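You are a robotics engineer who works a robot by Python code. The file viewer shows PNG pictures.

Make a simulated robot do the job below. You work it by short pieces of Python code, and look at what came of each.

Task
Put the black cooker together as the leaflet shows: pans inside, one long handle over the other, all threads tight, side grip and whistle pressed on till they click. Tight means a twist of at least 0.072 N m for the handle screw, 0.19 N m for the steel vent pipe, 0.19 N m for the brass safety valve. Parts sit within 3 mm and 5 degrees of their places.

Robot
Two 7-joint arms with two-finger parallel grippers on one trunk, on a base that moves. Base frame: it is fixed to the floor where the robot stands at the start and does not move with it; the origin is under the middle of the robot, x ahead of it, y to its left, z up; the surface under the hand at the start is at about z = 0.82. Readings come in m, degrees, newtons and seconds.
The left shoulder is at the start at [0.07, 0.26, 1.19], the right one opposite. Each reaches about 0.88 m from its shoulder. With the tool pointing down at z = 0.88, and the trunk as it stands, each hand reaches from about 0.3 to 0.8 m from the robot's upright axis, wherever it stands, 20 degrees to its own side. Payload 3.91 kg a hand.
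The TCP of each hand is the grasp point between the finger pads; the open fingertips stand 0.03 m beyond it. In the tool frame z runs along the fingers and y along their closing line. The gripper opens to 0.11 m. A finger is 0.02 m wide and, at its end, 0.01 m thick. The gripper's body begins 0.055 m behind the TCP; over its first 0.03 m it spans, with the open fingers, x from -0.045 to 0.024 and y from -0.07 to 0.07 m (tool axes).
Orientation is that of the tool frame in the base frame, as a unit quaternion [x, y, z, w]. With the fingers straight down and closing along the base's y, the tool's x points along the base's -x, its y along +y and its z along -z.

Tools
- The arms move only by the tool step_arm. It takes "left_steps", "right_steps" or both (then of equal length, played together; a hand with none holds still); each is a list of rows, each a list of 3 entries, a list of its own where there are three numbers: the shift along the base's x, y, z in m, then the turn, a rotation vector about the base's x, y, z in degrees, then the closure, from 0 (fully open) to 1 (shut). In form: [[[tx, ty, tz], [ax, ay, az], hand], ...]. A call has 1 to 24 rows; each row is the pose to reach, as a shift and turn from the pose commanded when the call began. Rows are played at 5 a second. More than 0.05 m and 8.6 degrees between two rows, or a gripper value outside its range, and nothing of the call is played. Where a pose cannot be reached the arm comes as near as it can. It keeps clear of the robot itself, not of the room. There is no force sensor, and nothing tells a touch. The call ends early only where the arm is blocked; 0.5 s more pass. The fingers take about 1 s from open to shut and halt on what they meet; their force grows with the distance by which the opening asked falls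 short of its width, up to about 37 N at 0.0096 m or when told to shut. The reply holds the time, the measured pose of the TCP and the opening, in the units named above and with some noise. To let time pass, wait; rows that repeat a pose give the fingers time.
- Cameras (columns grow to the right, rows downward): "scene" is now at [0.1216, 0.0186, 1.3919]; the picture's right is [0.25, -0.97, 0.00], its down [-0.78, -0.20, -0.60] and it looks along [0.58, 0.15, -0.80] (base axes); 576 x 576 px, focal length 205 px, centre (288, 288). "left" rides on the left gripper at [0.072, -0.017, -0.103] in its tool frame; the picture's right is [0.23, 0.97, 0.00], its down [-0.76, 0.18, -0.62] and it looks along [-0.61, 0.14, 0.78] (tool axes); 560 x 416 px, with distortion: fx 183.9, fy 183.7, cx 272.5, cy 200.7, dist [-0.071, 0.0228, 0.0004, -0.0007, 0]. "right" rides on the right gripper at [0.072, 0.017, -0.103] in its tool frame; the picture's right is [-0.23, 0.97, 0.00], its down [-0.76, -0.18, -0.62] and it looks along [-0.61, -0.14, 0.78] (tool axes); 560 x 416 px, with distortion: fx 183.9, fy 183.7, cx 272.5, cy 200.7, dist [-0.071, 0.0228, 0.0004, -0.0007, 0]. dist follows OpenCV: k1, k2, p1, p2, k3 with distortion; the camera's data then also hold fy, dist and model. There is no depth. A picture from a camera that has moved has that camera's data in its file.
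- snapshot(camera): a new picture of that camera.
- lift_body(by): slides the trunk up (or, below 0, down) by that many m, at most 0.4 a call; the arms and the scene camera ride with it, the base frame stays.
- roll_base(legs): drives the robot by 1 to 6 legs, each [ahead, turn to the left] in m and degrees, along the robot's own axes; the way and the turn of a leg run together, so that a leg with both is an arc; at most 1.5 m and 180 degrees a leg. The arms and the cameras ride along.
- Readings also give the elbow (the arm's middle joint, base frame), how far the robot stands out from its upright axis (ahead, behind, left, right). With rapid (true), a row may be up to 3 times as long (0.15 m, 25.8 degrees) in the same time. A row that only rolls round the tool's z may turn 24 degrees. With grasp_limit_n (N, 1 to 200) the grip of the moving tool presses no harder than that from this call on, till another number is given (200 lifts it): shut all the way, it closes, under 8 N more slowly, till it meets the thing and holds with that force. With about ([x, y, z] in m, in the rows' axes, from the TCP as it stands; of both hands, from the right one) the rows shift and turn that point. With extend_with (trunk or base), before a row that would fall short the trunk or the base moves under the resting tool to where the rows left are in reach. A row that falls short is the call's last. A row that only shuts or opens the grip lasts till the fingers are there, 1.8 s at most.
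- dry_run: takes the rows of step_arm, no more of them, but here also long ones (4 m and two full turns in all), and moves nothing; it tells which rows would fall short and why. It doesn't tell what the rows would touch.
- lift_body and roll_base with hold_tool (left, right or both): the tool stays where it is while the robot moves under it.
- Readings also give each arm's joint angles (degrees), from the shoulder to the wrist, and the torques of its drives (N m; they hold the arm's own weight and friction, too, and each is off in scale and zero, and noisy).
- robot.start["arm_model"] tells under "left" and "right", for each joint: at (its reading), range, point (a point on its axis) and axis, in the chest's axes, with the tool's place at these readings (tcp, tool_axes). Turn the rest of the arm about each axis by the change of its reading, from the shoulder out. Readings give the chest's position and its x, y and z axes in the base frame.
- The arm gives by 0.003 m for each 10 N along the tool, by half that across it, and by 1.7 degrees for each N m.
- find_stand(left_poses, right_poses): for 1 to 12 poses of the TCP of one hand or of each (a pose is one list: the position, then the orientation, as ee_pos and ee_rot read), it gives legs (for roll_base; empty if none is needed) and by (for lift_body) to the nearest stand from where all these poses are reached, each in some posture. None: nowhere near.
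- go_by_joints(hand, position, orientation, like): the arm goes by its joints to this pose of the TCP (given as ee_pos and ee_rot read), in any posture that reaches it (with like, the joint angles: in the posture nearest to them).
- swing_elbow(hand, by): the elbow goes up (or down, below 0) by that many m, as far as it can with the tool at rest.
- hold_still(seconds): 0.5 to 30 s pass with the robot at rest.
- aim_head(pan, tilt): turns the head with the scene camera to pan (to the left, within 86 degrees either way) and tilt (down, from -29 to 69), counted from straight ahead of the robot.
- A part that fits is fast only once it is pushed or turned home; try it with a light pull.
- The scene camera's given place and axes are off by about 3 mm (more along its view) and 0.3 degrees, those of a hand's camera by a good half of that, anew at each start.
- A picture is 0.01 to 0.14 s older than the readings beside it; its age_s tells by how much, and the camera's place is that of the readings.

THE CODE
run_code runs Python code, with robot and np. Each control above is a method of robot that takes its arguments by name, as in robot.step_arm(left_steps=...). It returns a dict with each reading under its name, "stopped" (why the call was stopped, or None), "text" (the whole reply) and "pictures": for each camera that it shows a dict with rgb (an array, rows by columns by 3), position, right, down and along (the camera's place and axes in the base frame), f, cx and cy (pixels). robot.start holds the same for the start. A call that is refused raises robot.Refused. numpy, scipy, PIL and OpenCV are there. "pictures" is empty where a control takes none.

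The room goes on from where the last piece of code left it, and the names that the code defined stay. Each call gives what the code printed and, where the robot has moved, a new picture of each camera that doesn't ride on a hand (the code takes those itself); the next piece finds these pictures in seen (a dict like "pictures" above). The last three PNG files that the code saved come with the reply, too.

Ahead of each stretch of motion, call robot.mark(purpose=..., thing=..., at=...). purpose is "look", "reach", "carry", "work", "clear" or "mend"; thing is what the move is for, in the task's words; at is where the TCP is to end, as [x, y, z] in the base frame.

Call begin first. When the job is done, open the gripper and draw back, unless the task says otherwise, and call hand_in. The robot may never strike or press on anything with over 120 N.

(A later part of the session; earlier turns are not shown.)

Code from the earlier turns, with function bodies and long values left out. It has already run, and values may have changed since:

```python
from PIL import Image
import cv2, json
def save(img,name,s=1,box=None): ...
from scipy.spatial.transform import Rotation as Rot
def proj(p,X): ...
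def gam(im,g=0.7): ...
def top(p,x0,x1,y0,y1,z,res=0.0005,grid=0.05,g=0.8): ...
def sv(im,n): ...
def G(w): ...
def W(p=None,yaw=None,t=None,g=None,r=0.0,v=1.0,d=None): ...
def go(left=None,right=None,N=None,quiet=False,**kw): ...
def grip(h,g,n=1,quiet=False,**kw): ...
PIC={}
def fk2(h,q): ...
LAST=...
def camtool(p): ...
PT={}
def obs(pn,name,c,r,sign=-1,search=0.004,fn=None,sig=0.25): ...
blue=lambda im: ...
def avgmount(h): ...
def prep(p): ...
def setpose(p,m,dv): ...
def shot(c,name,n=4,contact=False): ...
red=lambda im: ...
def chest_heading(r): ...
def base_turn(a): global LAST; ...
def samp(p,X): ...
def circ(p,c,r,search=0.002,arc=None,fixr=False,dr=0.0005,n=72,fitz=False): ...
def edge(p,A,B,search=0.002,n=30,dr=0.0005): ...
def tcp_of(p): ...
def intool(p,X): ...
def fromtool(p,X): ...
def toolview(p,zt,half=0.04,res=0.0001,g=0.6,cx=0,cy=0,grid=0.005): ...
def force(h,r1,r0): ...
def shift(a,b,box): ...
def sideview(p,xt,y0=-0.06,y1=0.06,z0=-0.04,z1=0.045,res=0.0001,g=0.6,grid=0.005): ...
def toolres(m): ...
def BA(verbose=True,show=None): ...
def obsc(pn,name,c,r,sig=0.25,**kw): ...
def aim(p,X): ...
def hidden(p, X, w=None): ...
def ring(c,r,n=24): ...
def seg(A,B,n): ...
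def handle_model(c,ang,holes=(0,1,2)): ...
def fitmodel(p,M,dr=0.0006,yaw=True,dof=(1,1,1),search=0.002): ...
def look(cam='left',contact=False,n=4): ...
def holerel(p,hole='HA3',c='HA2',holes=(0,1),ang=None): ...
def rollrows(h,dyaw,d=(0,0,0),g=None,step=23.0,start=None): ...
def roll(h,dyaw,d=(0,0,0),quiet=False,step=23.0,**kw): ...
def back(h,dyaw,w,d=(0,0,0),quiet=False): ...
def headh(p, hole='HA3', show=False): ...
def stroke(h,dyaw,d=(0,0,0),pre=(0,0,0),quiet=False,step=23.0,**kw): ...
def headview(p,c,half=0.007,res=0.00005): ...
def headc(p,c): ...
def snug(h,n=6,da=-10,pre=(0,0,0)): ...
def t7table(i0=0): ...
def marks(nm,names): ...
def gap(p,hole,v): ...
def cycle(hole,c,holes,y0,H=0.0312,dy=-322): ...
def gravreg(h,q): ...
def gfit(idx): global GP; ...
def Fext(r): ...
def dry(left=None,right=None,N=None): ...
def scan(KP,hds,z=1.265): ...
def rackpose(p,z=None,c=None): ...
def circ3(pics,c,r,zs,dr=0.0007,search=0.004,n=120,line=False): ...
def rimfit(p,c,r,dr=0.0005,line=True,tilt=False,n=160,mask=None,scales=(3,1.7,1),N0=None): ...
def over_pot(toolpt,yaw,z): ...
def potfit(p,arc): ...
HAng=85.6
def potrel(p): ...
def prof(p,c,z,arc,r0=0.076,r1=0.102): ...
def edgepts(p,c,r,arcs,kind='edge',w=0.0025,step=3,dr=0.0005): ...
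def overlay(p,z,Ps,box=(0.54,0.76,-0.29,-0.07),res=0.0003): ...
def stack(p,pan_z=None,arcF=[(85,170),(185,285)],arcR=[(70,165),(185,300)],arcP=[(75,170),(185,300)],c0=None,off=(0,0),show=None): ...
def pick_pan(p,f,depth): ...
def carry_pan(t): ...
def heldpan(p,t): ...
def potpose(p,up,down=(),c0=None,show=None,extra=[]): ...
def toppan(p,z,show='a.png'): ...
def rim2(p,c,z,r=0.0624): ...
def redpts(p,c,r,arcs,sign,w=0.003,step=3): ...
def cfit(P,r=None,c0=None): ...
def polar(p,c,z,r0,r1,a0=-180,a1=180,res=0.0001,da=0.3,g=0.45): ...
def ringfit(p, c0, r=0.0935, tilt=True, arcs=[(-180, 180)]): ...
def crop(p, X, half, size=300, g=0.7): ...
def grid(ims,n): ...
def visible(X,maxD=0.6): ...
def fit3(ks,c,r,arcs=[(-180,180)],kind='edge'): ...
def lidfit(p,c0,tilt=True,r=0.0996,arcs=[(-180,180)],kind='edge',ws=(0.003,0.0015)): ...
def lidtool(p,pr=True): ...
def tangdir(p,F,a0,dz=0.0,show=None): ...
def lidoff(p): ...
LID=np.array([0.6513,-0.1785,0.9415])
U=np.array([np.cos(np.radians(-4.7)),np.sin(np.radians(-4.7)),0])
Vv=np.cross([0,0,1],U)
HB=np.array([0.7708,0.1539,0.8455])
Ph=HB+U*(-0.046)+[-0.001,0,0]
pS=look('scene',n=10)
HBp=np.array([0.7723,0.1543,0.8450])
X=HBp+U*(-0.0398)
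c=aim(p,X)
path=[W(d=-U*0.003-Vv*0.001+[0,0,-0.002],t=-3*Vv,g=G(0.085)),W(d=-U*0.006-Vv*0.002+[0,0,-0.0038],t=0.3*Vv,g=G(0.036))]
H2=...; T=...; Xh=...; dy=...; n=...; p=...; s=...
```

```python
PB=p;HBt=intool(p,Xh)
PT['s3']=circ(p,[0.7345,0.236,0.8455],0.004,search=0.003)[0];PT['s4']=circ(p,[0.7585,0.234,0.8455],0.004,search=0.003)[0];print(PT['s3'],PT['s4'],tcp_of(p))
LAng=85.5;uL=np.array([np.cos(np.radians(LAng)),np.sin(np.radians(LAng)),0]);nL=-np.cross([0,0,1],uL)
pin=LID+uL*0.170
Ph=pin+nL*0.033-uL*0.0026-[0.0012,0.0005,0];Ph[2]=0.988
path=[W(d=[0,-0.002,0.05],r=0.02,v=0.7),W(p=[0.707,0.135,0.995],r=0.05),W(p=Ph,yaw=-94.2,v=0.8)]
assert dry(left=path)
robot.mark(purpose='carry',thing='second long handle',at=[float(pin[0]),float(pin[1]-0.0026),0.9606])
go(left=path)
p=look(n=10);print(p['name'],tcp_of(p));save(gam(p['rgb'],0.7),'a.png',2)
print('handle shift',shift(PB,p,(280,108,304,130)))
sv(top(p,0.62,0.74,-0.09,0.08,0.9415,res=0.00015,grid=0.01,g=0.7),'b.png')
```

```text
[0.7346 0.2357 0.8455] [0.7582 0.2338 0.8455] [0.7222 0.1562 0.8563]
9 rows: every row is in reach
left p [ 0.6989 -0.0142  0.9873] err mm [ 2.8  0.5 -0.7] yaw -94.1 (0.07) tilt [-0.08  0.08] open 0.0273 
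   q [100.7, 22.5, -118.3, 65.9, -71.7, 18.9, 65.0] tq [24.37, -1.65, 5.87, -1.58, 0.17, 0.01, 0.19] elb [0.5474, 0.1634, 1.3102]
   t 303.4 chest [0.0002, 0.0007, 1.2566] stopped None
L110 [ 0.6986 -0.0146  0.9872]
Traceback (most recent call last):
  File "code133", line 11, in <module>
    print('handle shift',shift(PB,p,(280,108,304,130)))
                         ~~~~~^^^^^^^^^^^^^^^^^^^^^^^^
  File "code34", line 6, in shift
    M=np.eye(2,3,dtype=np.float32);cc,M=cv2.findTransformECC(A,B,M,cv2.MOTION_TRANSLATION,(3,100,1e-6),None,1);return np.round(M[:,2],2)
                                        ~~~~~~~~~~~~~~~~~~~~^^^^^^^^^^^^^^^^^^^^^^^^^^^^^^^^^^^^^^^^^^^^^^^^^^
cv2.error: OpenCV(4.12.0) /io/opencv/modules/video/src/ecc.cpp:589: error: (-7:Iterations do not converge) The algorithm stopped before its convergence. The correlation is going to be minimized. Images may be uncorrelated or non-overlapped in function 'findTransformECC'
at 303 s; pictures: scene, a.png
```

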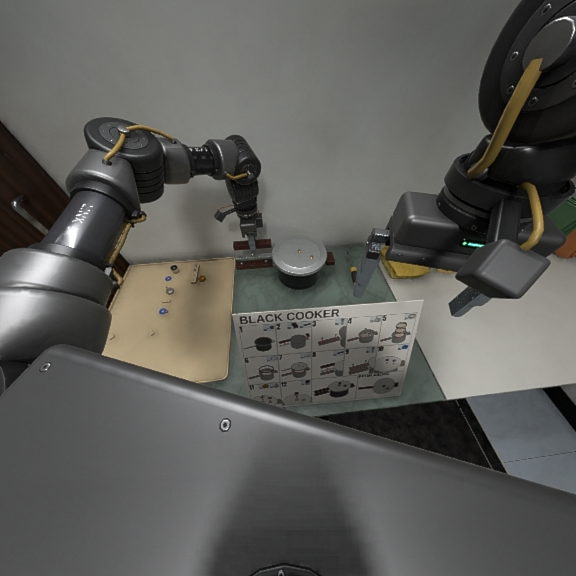

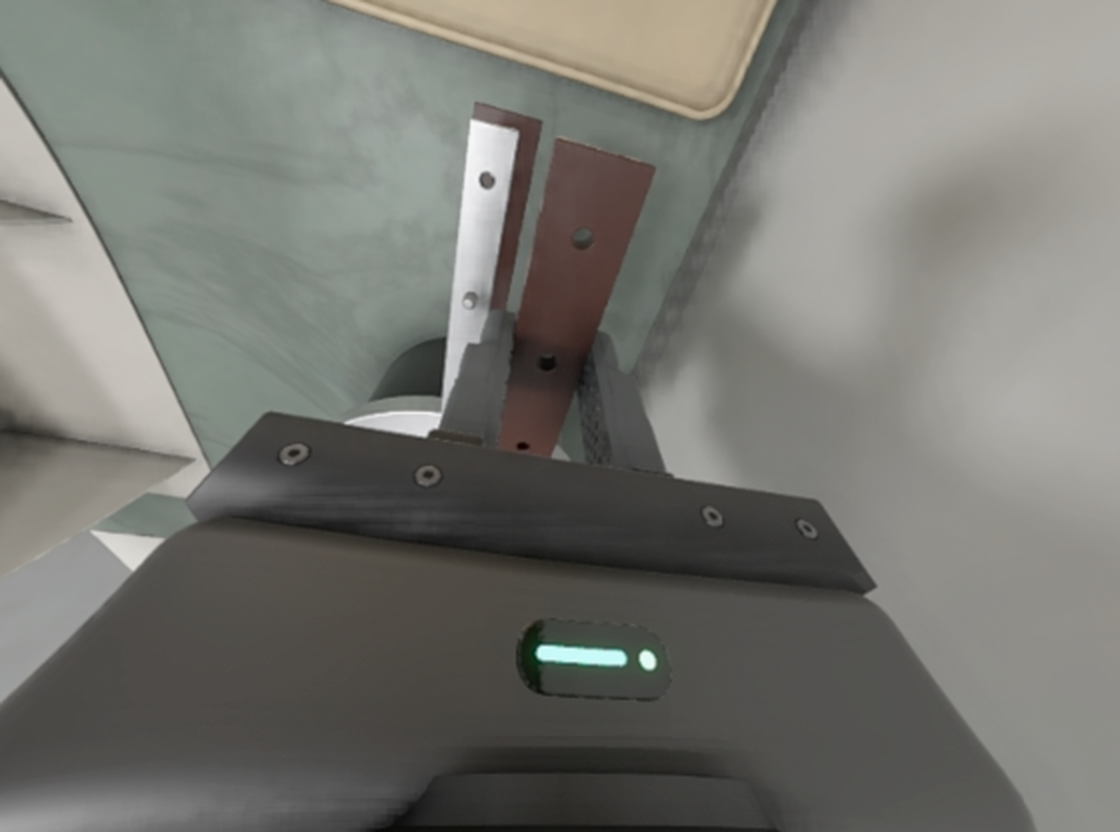

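```python
H2=fromtool(p,HBt);T,dy,s,n=fitmodel(p,handle_model(H2,85.5,(0,1,2)),search=0.002);Xh=T(H2);print('handle',Xh,dy,s,n,'tool',np.round(intool(p,Xh)*1e3,1))
ho=circ(p,T(H2+uL*0.045),0.0031,search=0.001);print('outer hole of handle',ho,'model',T(H2+uL*0.045))
for z in (0.9405,0.9415,0.9425):
    c=np.array([*LID[:2],z]);th=circ(p,c+uL*0.215,0.0027,search=0.003)
    E1=edge(p,c+uL*0.135-nL*0.008,c+uL*0.228-nL*0.008,search=0.003);E2=edge(p,c+uL*0.17+nL*0.008,c+uL*0.228+nL*0.008,search=0.003)
    print(z,np.round(th[0],4),round(th[1],4),'edges',round(E1[2],2),round(E2[2],2),'w %.1f'%((E2[1]-E1[1])@nL*1e3),'mid',np.round((E1[1]+E2[1])/2,4))
    pt=circ(p,c+uL*0.170+[0,0,0.0058],0.002,search=0.003);print('    pin top',np.round(pt[0],4),round(pt[1],4))
sv(top(p,0.64,0.72,-0.06,0.08,0.9415,res=0.00012,grid=0.01,g=0.9),'b.png')
for k in ('L4','L5','L6','L7','L8'):
    q=PIC[k];print(k,np.round(tcp_of(q),4),q['cmd']['p'],q['read']['left_opening'])
```

```text
handle [ 0.6987 -0.0133  0.9748] -0.08766593740073465 2.7790833353416846 178 tool [ 1.3  0.1 12.4]
outer hole of handle (array([0.7024, 0.0313, 0.9748]), np.float64(0.0030252259947693688), np.float64(2.232490838477899)) model [0.7023 0.0315 0.9748]
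0.9405 [0.6688 0.0378 0.9405] 0.0028 edges 85.02 85.16 w 16.2 mid [0.6699 0.0487 0.9405]
    pin top [ 0.6641 -0.0081  0.9463] 0.0022
0.9415 [0.6689 0.0379 0.9415] 0.0028 edges 85.07 85.19 w 16.1 mid [0.67   0.0487 0.9415]
    pin top [ 0.6643 -0.0077  0.9473] 0.0021
0.9425 [0.669  0.0381 0.9425] 0.0027 edges 85.07 85.15 w 16.0 mid [0.6701 0.0487 0.9425]
    pin top [ 0.6645 -0.0071  0.9483] 0.0021
L4 [ 0.6297 -0.0082  0.9849] [ 0.63   -0.0078  0.985 ] 0.0278
L5 [ 0.6317 -0.0082  0.948 ] [ 0.632 -0.008  0.948] 0.0278
L6 [ 0.6654 -0.0098  0.928 ] [ 0.665  -0.0096  0.928 ] 0.0278
L7 [ 0.6662 -0.0102  0.9202] [ 0.665  -0.0096  0.9175] 0.0278
L8 [ 0.6654 -0.0104  0.9195] [ 0.6655 -0.0096  0.9195] 0.0448
at 303 s; pictures: b.png
```

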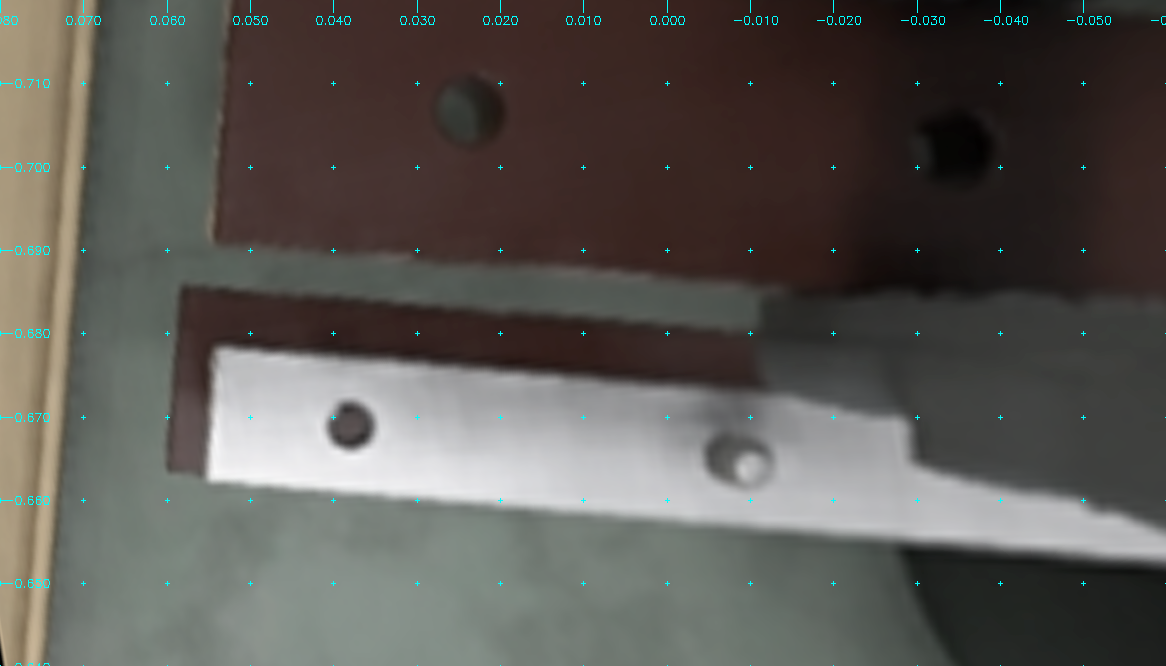

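```python
Phov=p
def through(p,zt_handle=0.0112):
    return toolview(p,zt_handle,half=0.012,res=0.00005,g=0.5,cx=0.047,cy=0,grid=0.002)
go(left=[W(d=[-0.0334,0.0062,-0.003],yaw=-94.5,r=0.005,v=0.6),W(d=[0,0,-0.0135],v=0.3)])
print(Fext(LAST))
p=look(n=10);print(p['name'],tcp_of(p));save(gam(p['rgb'],0.6),'a.png',2)
sv(np.hstack([through(Phov),through(p),through(PIC['L7'],0.0135)]),'b.png')
sv(toolview(p,0.0112,half=0.05,res=0.00012,g=0.5,cx=0.04),'c.png')
```

```text
left p [ 0.6633 -0.0082  0.9705] err mm [ 0.6  0.3 -1. ] yaw -94.5 (0.04) tilt [-0.16  0.01] open 0.0273 
   q [99.6, 26.7, -115.1, 78.0, -71.3, 12.6, 72.0] tq [22.49, -2.6, 6.12, -0.75, -0.32, 0.31, 0.04] elb [0.5522, 0.1886, 1.3027]
   t 304.6 chest [0.0004, 0.0005, 1.2566] stopped None
(array([-1.8281,  0.888 ,  0.6815]), np.float64(-0.19558142009746823))
L111 [ 0.6632 -0.0087  0.9708]
at 305 s; pictures: scene, a.png, b.png, c.png
```

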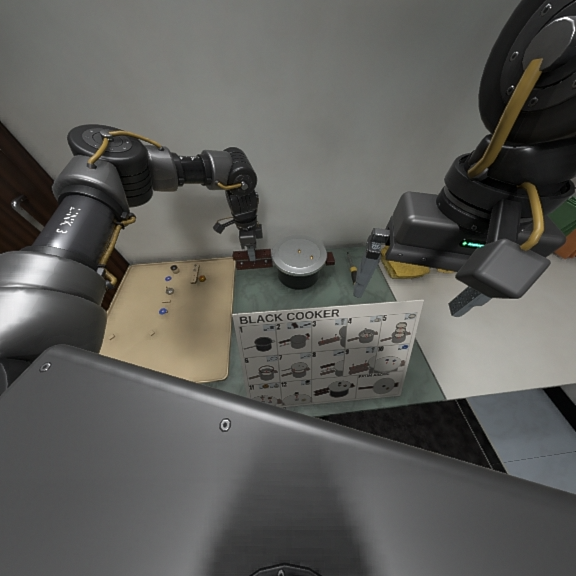

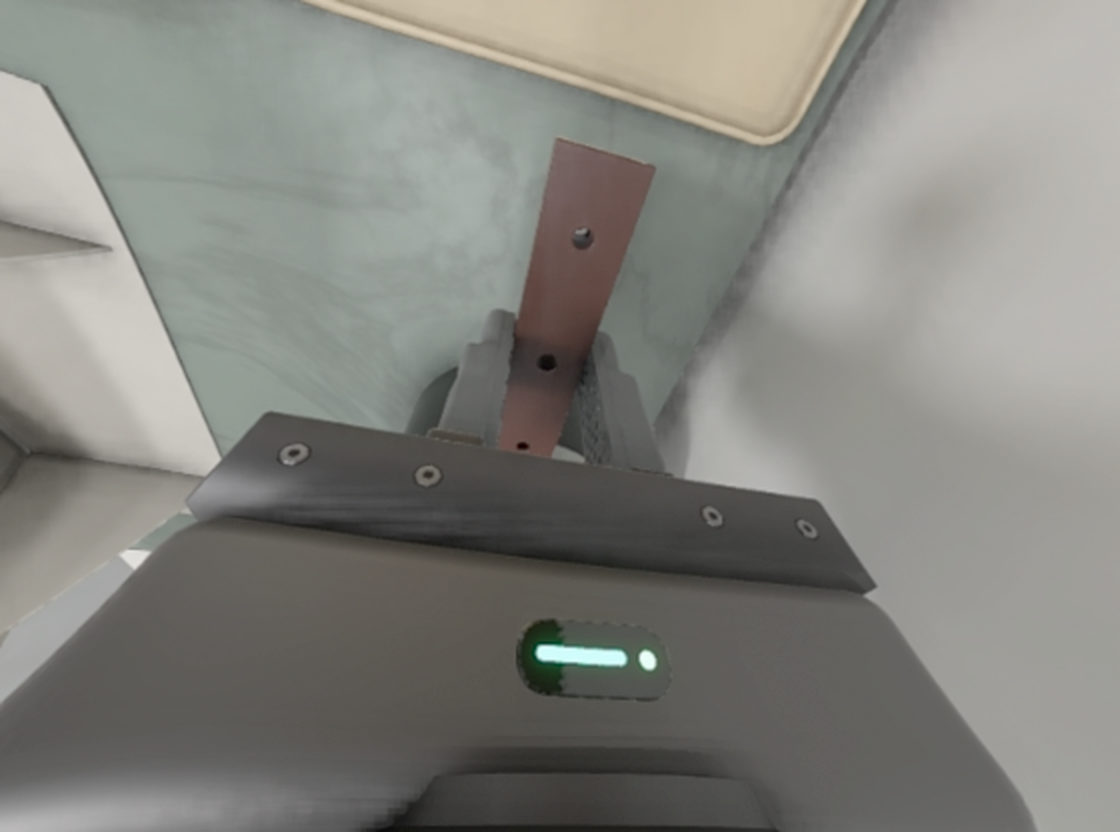

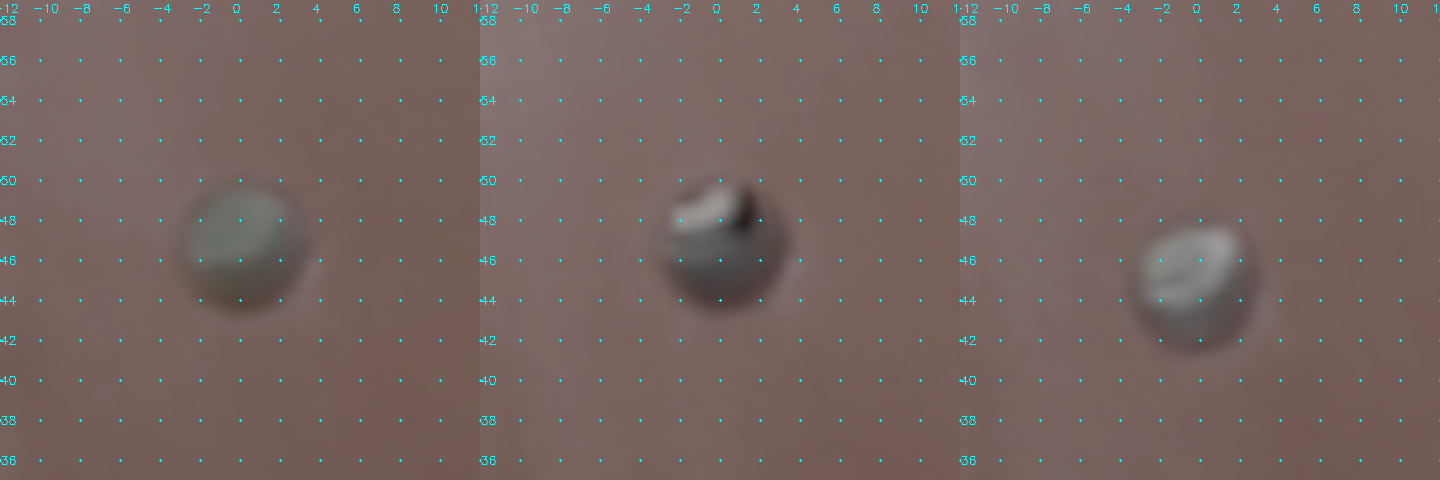

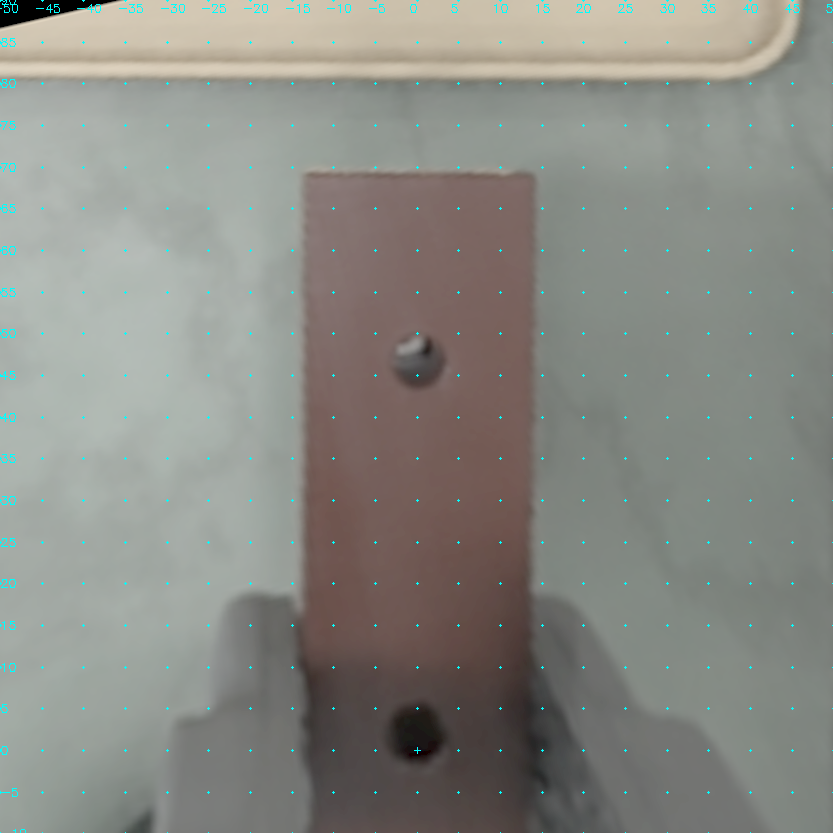

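```python
def reg(a,b,box,z,res=0.0003):
    # where a fixed patch lies in picture b's frame, less where it lies in a's frame (m)
    A=top(a,*box,z,res=res,grid=0,g=1).mean(2).astype(np.float32);B=top(b,*box,z,res=res,grid=0,g=1).mean(2).astype(np.float32)
    f=lambda I:cv2.GaussianBlur(I,(0,0),1.5)-cv2.GaussianBlur(I,(0,0),15)
    M=np.eye(2,3,dtype=np.float32);cc,M=cv2.findTransformECC(f(A),f(B),M,cv2.MOTION_TRANSLATION,(3,200,1e-6),None,1)
    return np.array([-M[1,2],-M[0,2]])*res,cc
for z in (0.828,0.831,0.834):
    print(z,reg(Phov,p,(0.74,0.80,0.068,0.10),z))
print(reg(Phov,p,(0.50,0.60,-0.06,0.05),0.82))
print('handle outer hole now',fromtool(p,[0.0467,0.0001,0.0112]),'then',fromtool(Phov,[0.0467,0.0001,0.0112]))
```

```text
0.828 (array([-0.0004, -0.0006], dtype=float32), 0.9736001393023138)
0.831 (array([-0.0009, -0.0005], dtype=float32), 0.9698177700967807)
0.834 (array([-0.0014, -0.0005], dtype=float32), 0.9661597104431727)
(array([-0.0011, -0.0007], dtype=float32), 0.9546351578426847)
handle outer hole now [0.6669 0.0378 0.9594] then [0.7021 0.0319 0.9759]
at 305 s; pictures: none, as the robot has not moved
```

```python
p0=p
go(left=[W(d=[0.001,-0.0005,-0.001],v=0.3),W(d=[0,0,-0.0085],v=0.2)])
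print(Fext(LAST))
p=look(n=10,contact=True);print(p['name'],tcp_of(p))
def centre(p,zt=0.0112,cx=0.002): return toolview(p,zt,half=0.012,res=0.00005,g=0.4,cx=cx,cy=0,grid=0.002)
sv(np.vstack([np.hstack([through(p0),through(p),through(PIC['L7'],0.0135)]),np.hstack([centre(p0),centre(p),centre(PIC['L7'],0.0135)])]),'b.png')
save(gam(p['rgb'],0.6),'a.png',2)
pS2=look('scene',n=10);sv(np.hstack([np.array(Image.fromarray(gam(q['rgb'],0.7)).crop((222,225,342,300)).resize((720,450),Image.LANCZOS)) for q in (pS,pS2)]),'c.png')
```

```text
left p [ 0.6651 -0.0081  0.9635] err mm [1.4 0.9 1.5] yaw -94.6 (-0.12) tilt [-0.16  0.01] open 0.0273 
   q [98.7, 26.6, -115.2, 77.1, -70.6, 12.4, 71.3] tq [19.56, -1.59, 5.44, -0.66, -0.06, 0.08, 0.17] elb [0.5487, 0.1875, 1.2985]
   t 305.5 chest [-0.0004, -0.0008, 1.2571] stopped None
(array([-0.4139,  0.2438, -5.0053]), np.float64(-0.06571627695120291))
L112 [ 0.6648 -0.0086  0.9635]
at 306 s; pictures: scene, b.png, a.png, c.png
```

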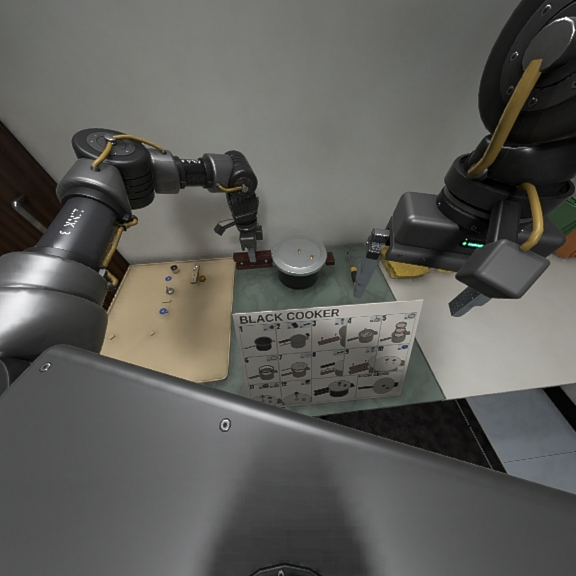

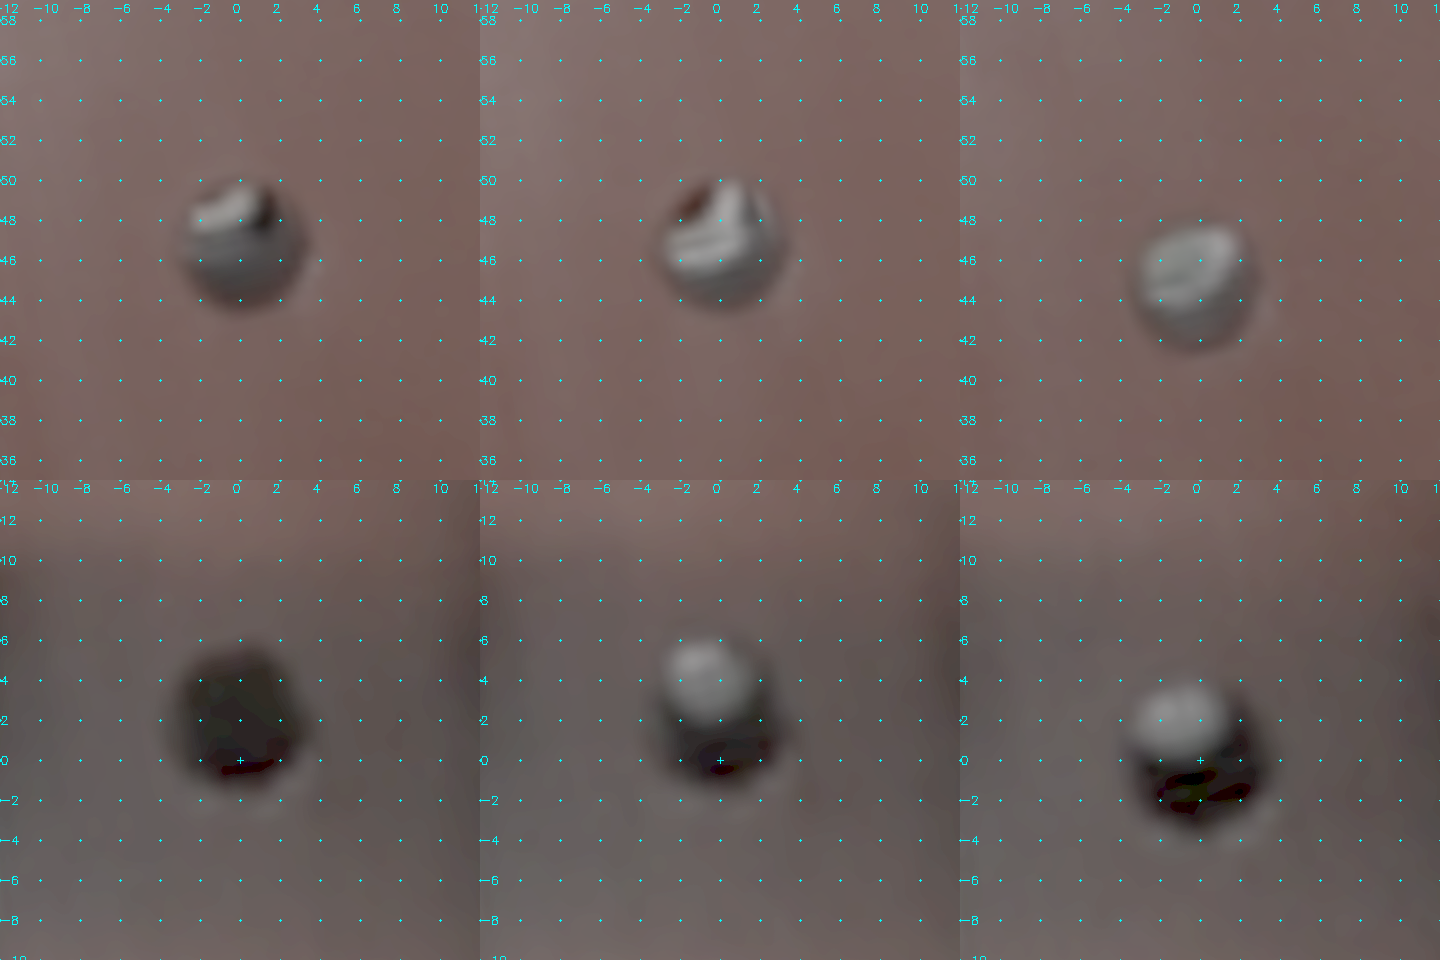

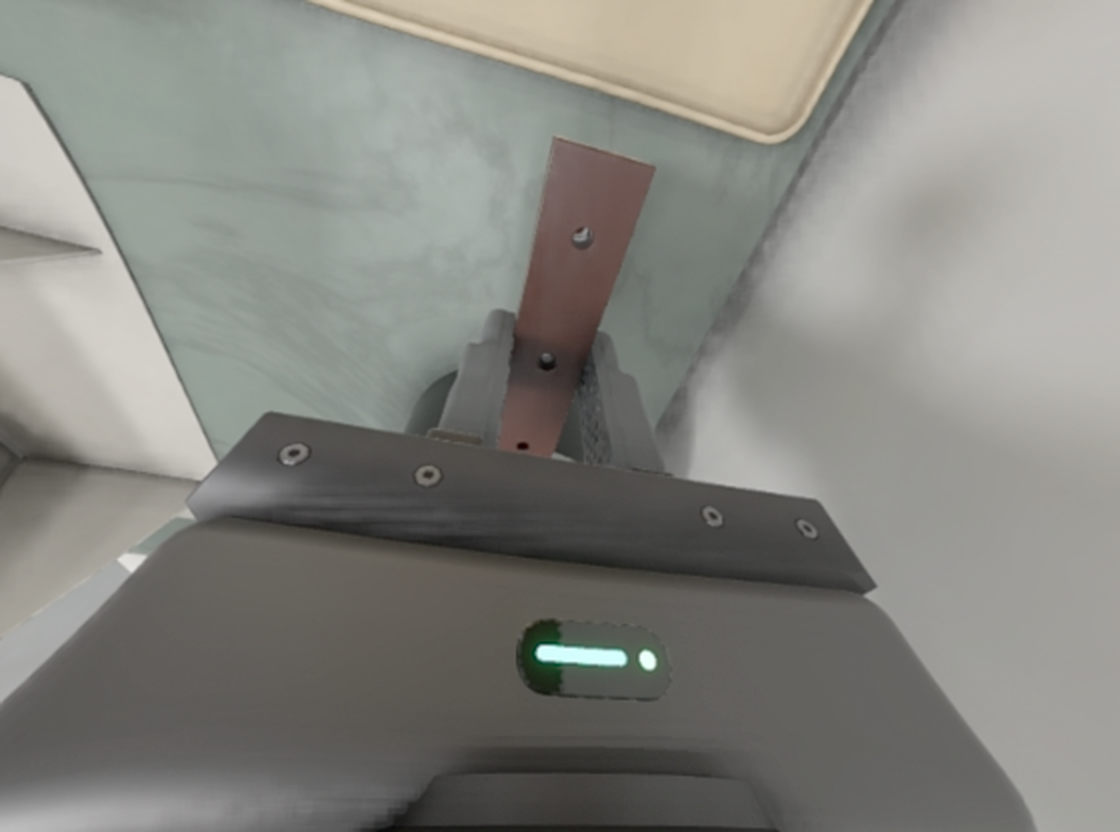

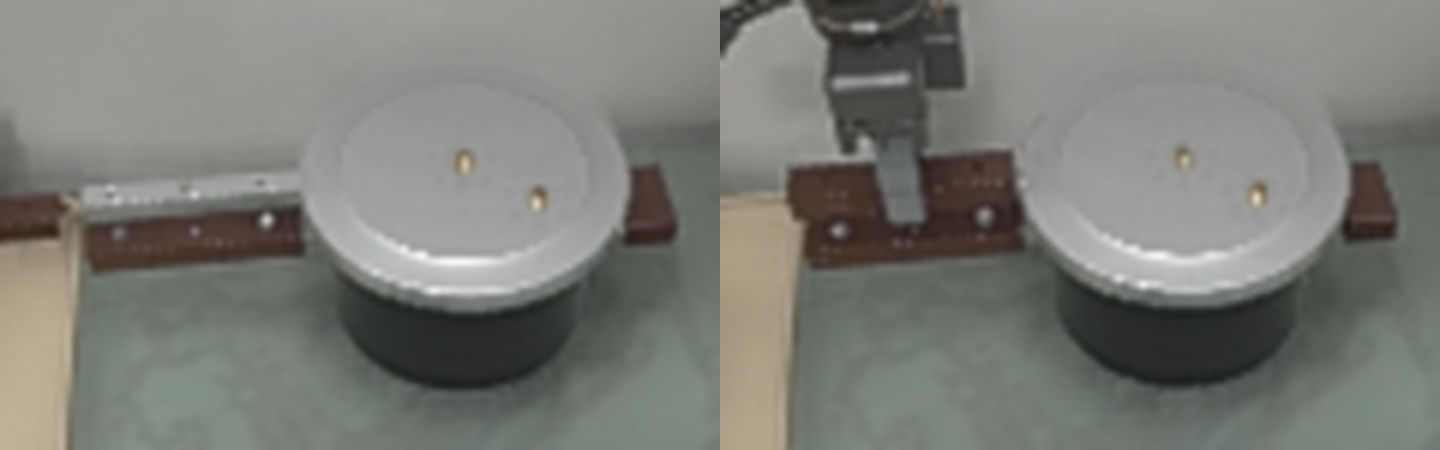

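```python
robot.mark(purpose='clear',thing='second long handle',at=[0.664,-0.009,1.0])
go(left=[W(d=[0,0,0.0018],v=0.3)],quiet=True);grip('left',G(0.044),quiet=True)
go(left=[W(d=[0,0,0.036])])
p=look(n=10);print(p['name'],tcp_of(p));save(gam(p['rgb'],0.6),'a.png',2)
H2=np.array([0.6648,-0.0068,0.951]);T,dy,s,n=fitmodel(p,handle_model(H2,85.2,(0,1,2)),search=0.003);Xh=T(H2);print(Xh,dy,s,n)
def links(r,h='left'):
    P,Rt,pts,axs=fk2(h,np.array(r[h+'_joint angles']));B=Rot.from_euler('z',chest_heading(r),degrees=True);c=np.array(r['chest position'])
    return B.apply(pts)+c,B.apply(axs),B.apply(P)+c
pts,axs,P=links(LAST);print(np.round(pts-P,3),np.round(axs,2))
pS3=look('scene',n=10)
```

```text
left p [ 0.6656 -0.0087  0.9979] err mm [ 1.9  0.3 -1.9] yaw -94.6 (-0.12) tilt [-0.08  0.08] open 0.0437 
   q [102.5, 26.6, -116.1, 78.6, -72.1, 15.0, 72.1] tq [23.32, -2.82, 6.63, -1.48, -0.05, 0.2, 0.17] elb [0.5451, 0.1916, 1.3267]
   t 307.6 chest [0.0006, -0.0003, 1.2615] stopped None
L114 [ 0.6652 -0.0089  0.9982]
[ 0.6655 -0.0079  0.9505] -0.29827580220650163 3.121180173953209 240
[[-0.521  0.149  0.263]
 [-0.491  0.215  0.263]
 [-0.38   0.219  0.285]
 [-0.117  0.199  0.326]
 [-0.019 -0.005  0.265]
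 [ 0.    -0.     0.19 ]
 [ 0.    -0.     0.135]] [[-0.42 -0.91 -0.  ]
 [-0.2   0.09  0.98]
 [-0.98 -0.04 -0.19]
 [ 0.17  0.36 -0.92]
 [-0.94 -0.22 -0.26]
 [-0.23  0.97  0.  ]
 [ 0.   -0.    1.  ]]
at 308 s; pictures: scene, a.png
```

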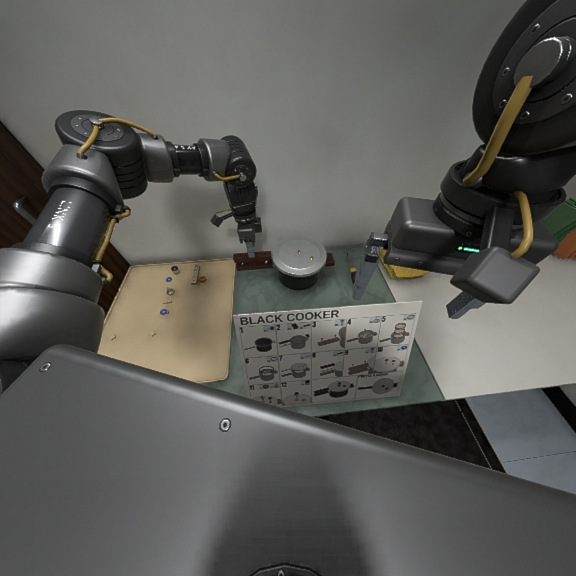

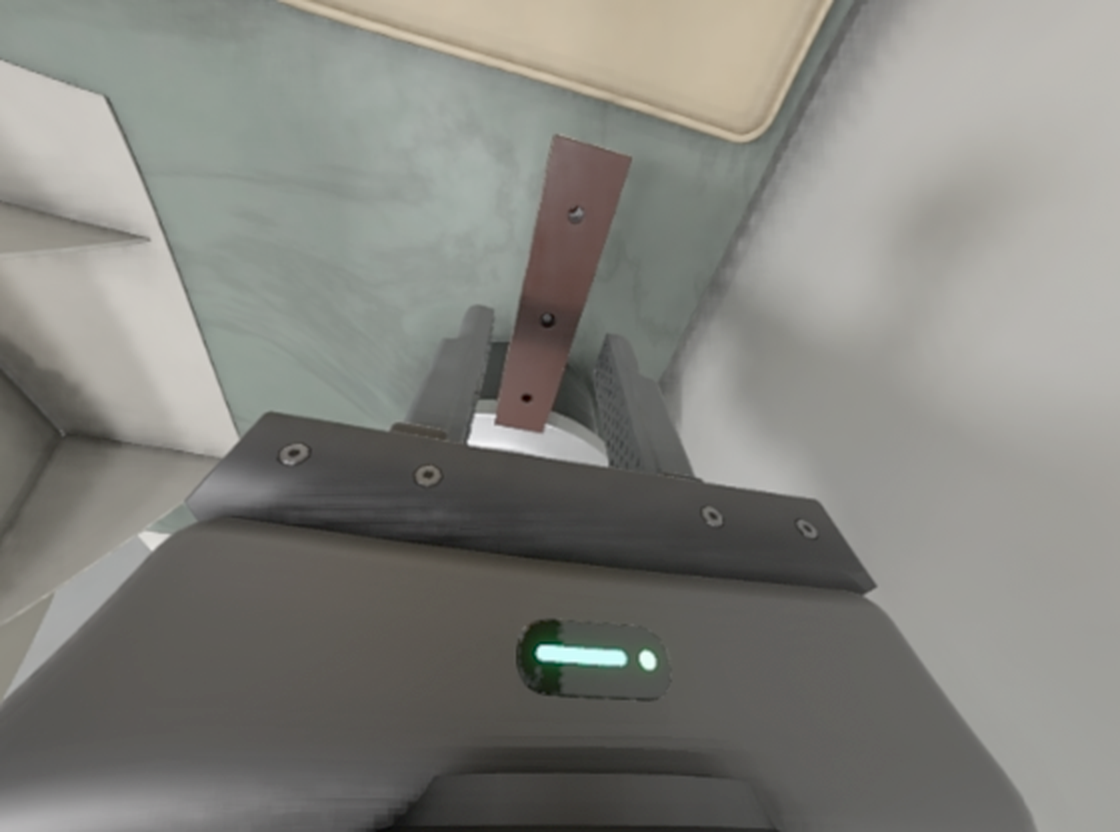

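```python
def wrist(r,R5=0.04,L5=(-0.055,0.055),R6=0.04,L6=(-0.05,0.05)):
    pts,axs,P=links(r);out=[]
    for i,R_,Ls in ((4,R5,L5),(5,R6,L6)):
        a=axs[i];b=np.cross(a,[0.1,0.2,1]);b/=np.linalg.norm(b);c=np.cross(a,b);t=np.linspace(0,2*np.pi,40)
        for L in Ls: out.append(pts[i]+a*L+R_*(np.outer(np.cos(t),b)+np.outer(np.sin(t),c)))
    return out
sc=[k for k,q in PIC.items() if q['cam']=='scene'];print(sc)
ims=[]
for k in sc[-6:]:
    q=PIC[k];pts,axs,P=links(q['read']);u0=proj(q,pts[4]*0.6+pts[5]*0.4)[0].astype(int);box=(u0[0]-40,u0[1]-40,u0[0]+40,u0[1]+40);S=6
    im=np.array(Image.fromarray(gam(q['rgb'],0.6)).crop(box).resize((80*S,80*S),Image.LANCZOS))
    for j,C in enumerate(wrist(q['read'])):
        uv=((proj(q,C)-box[:2]+0.5)*S).astype(np.int32);cv2.polylines(im,[uv],True,[(255,0,0),(0,255,0),(255,255,0),(0,255,255)][j],1)
    cv2.putText(im,k,(5,20),0,0.6,(0,0,255),1);ims.append(im)
sv(grid(ims,3),'a.png')
```

```text
['S0', 'S1', 'S2', 'S3', 'S4', 'S5', 'S6', 'S7', 'S8', 'S9', 'S10', 'S11', 'S85', 'S88', 'S99', 'S104', 'S106', 'S113', 'S115']
at 308 s; pictures: a.png
```

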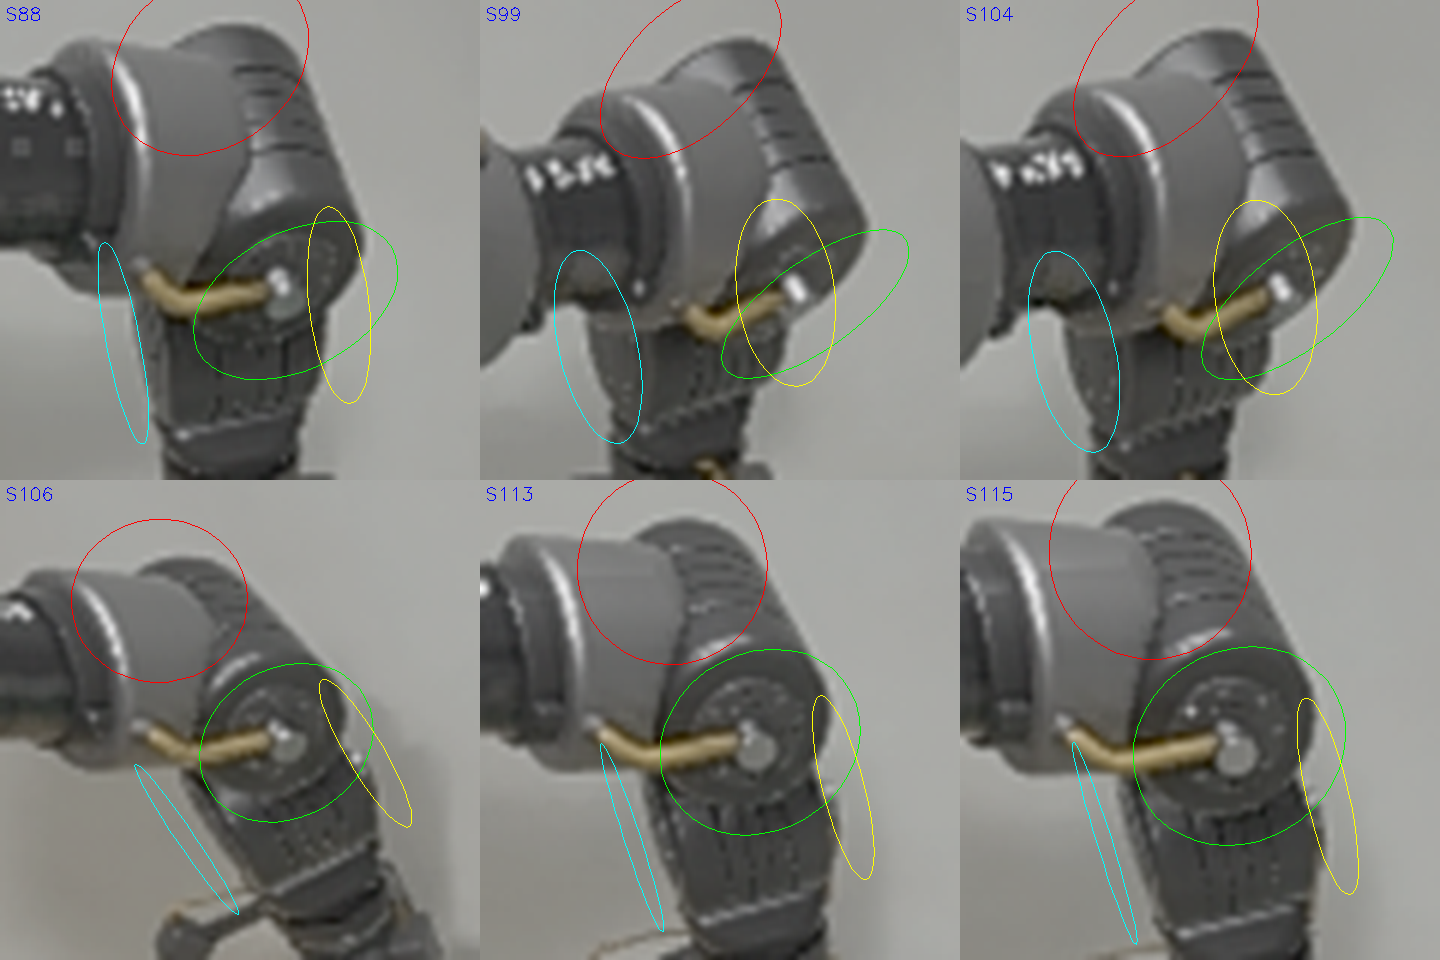

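```python
HAngA=HAng;HAng=84.9
uL=np.array([np.cos(np.radians(HAng)),np.sin(np.radians(HAng)),0]);nL=-np.cross([0,0,1],uL)
PT['HB2']=np.array([0.6655,-0.0079,0.9505]);PT['HB1']=PT['HB2']-uL*0.045;PT['HB3']=PT['HB2']+uL*0.045
for k in ('L12','L13','L14','L43','L44','L21'):
    q=PIC[k];print(k,np.round(tcp_of(q),4),q['cmd']['p'],q['cmd']['yaw'],q['read']['left_opening'])
path=[W(p=[0.69,0.14,0.99],yaw=-35,g=G(0.02),r=0.06),W(p=[0.733,0.2355,0.93],yaw=-4.4,g=G(0.018),t=[0,0,0],r=0.025),W(p=[0.733,0.2355,0.888],v=0.7)]
assert dry(left=path)
robot.mark(purpose='reach',thing='handle screw',at=[0.7346,0.2357,0.8712])
go(left=path)
p=look(n=8);print(p['name'],tcp_of(p));save(gam(p['rgb'],0.7),'a.png',2)
sv(toolview(p,tcp_of(p)[2]-0.8456,half=0.03,res=0.0001),'b.png')
print(circ(p,PT['s3'],0.004,search=0.003),circ(p,PT['s4'],0.004,search=0.003))
print('wall gap',min(((np.array([0.8147,0.141,0])-C)@U).min() for C in wrist(LAST,0.036,(-0.05,0.05),0.035,(-0.04,0.04))))
```

```text
L12 [0.6351 0.1437 0.9147] [0.6348 0.1446 0.915 ] -141.60552507795535 0.0692
L13 [0.6354 0.1444 0.8586] [0.6352 0.1444 0.86  ] -140.5 0.0692
L14 [0.6354 0.1448 0.8591] [0.6352 0.1444 0.86  ] -140.5 0.0552
L43 [0.7104 0.2366 0.893 ] [0.7089 0.2354 0.8925] -4.4 0.0178
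L44 [0.7085 0.2386 0.8697] [0.7076 0.2363 0.8707] -4.4 0.0178
L21 [0.6875 0.2417 0.891 ] [0.6865 0.2395 0.892 ] -4.4 0.0182
14 rows: every row is in reach
left p [0.7335 0.2347 0.8877] err mm [ 0.5 -0.8 -0.3] yaw -4.5 (-0.07) tilt [ 0.11 -0.12] open 0.019 
   q [89.6, 48.1, -116.8, 62.8, -65.4, 11.6, 127.8] tq [20.27, -0.87, 5.73, -1.08, 0.07, 0.0, 0.32] elb [0.5311, 0.3312, 1.2432]
   t 310.8 chest [-0.0, 0.0012, 1.2569] stopped None
L116 [0.7335 0.2352 0.8878]
(array([0.7324, 0.2363, 0.8455]), np.float64(0.004012530348397318), np.float64(1.9315640136097434)) (array([0.7565, 0.2341, 0.8455]), np.float64(0.003573591933898006), np.float64(2.1485625845288436))
wall gap 0.036634971686296855
at 311 s; pictures: scene, a.png, b.png
```

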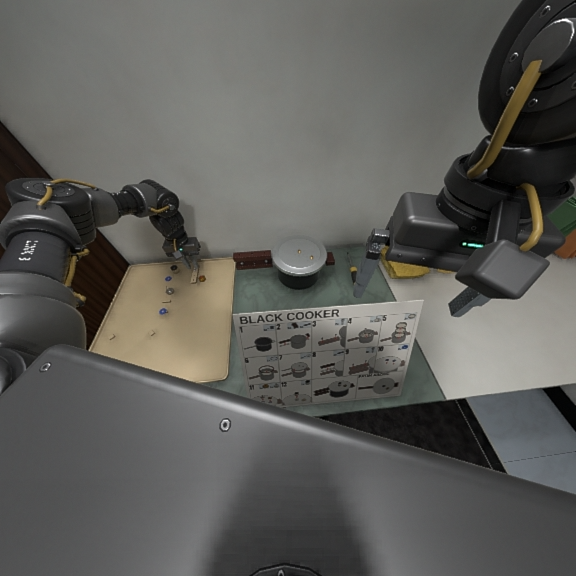

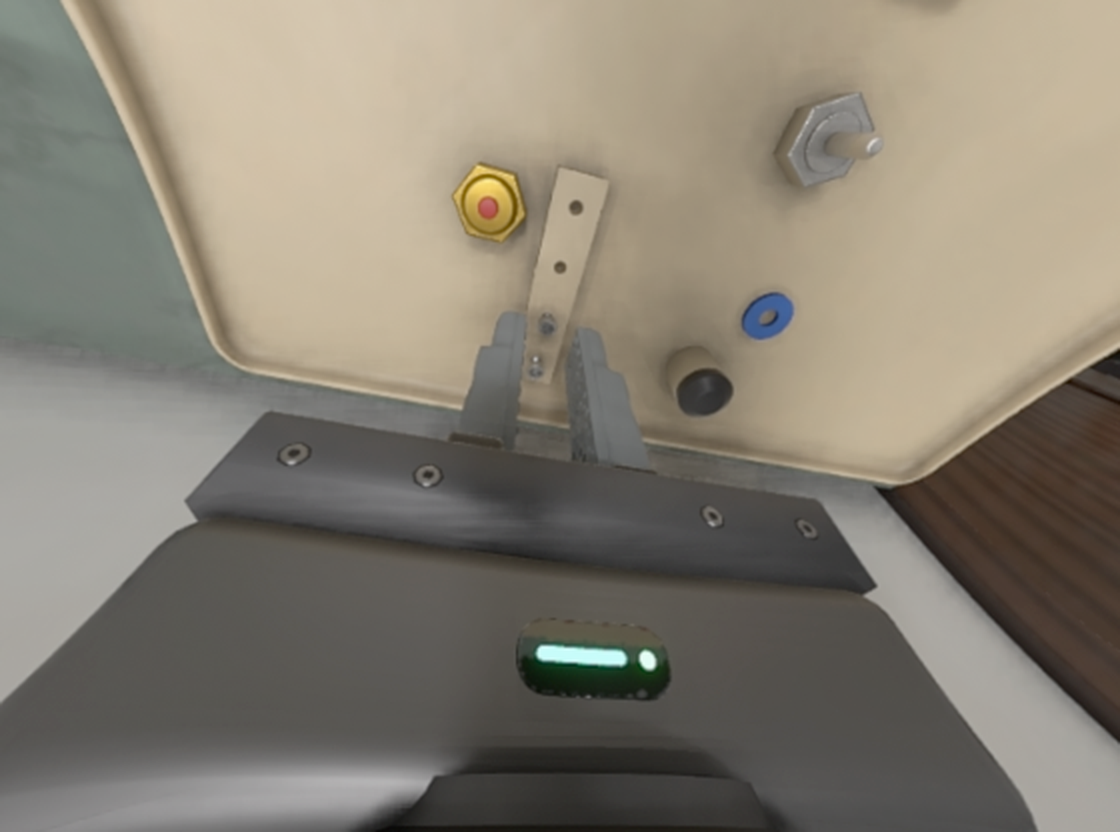

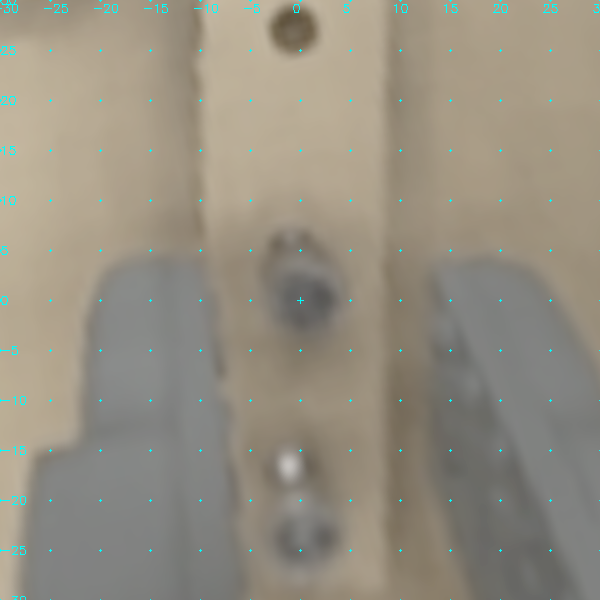

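```python
go(left=[W(d=[-0.0002,0.0003,-0.0166],v=0.5)],quiet=True);grip('left',1.0)
pg=look(n=6,contact=True);print(pg['name'],tcp_of(pg))
assert 0.0065<LAST['left_opening']<0.0095
Ph=PT['HB1']+[-0.0013,-0.0008,0.063]
robot.mark(purpose='carry',thing='handle screw',at=[float(PT['HB1'][0]),float(PT['HB1'][1]),0.9838])
path=[W(d=[0,0,0.03],r=0.008,v=0.6),W(p=[0.715,0.19,0.99],r=0.06),W(p=[0.675,0.04,1.025],r=0.05),W(p=Ph,v=0.8)]
assert dry(left=path)
go(left=path)
p=look(n=10);print(p['name'],tcp_of(p));save(gam(p['rgb'],0.6),'a.png',2)
v=holerel(p,'HB1','HB2',(0,1,2))
def zoom(p,box=(250,135,300,200),S=9,g=0.55): return np.array(Image.fromarray(gam(p['rgb'],g)).crop(box).resize(((box[2]-box[0])*S,(box[3]-box[1])*S),Image.LANCZOS))
sv(np.hstack([zoom(pg),zoom(p),zoom(PIC['L45'])]),'b.png')
M=handle_model(PT['HB2']+(tcp_of(p)+v-PT['HB1']),HAng,(0,1,2))
sv(overlay(p,0.9505,[M[0]],box=(0.63,0.70,-0.09,0.075),res=0.00015),'c.png')
```

```text
left p [0.7325 0.2369 0.8706] err mm [-0.3  1.1 -0.8] yaw -4.6 (-0.19) tilt [ 0.11 -0.23] open 0.0077 
   q [87.3, 47.4, -116.6, 61.0, -63.7, 11.5, 127.3] tq [19.48, -0.78, 5.02, -1.22, 0.14, 0.16, 0.15] elb [0.5303, 0.3267, 1.2295]
   t 312.2 chest [0.0002, 0.0003, 1.2569] stopped None
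L117 [0.733  0.2363 0.8708]
11 rows: every row is in reach
left p [ 0.6601 -0.0542  1.0113] err mm [-0.1 -0.7 -2.2] yaw -4.6 (-0.19) tilt [ 0.11 -0.12] open 0.0077 
   q [102.2, 20.4, -113.8, 73.0, -74.7, 16.4, 162.9] tq [23.38, -1.4, 5.75, -1.36, 0.22, 0.0, 0.15] elb [0.5451, 0.1494, 1.326]
   t 315.1 chest [-0.0001, 0.0014, 1.2616] stopped None
L118 [ 0.6605 -0.0541  1.0117]
L118 hole-tcp (base mm) [  1.    0.9 -61.5] tool [-0.9  0.9 61.5] score 2.80 n 220 dy 0.36 cmd [ 0.6602 -0.0535  1.0135]
at 315 s; pictures: scene, a.png, b.png, c.png
```

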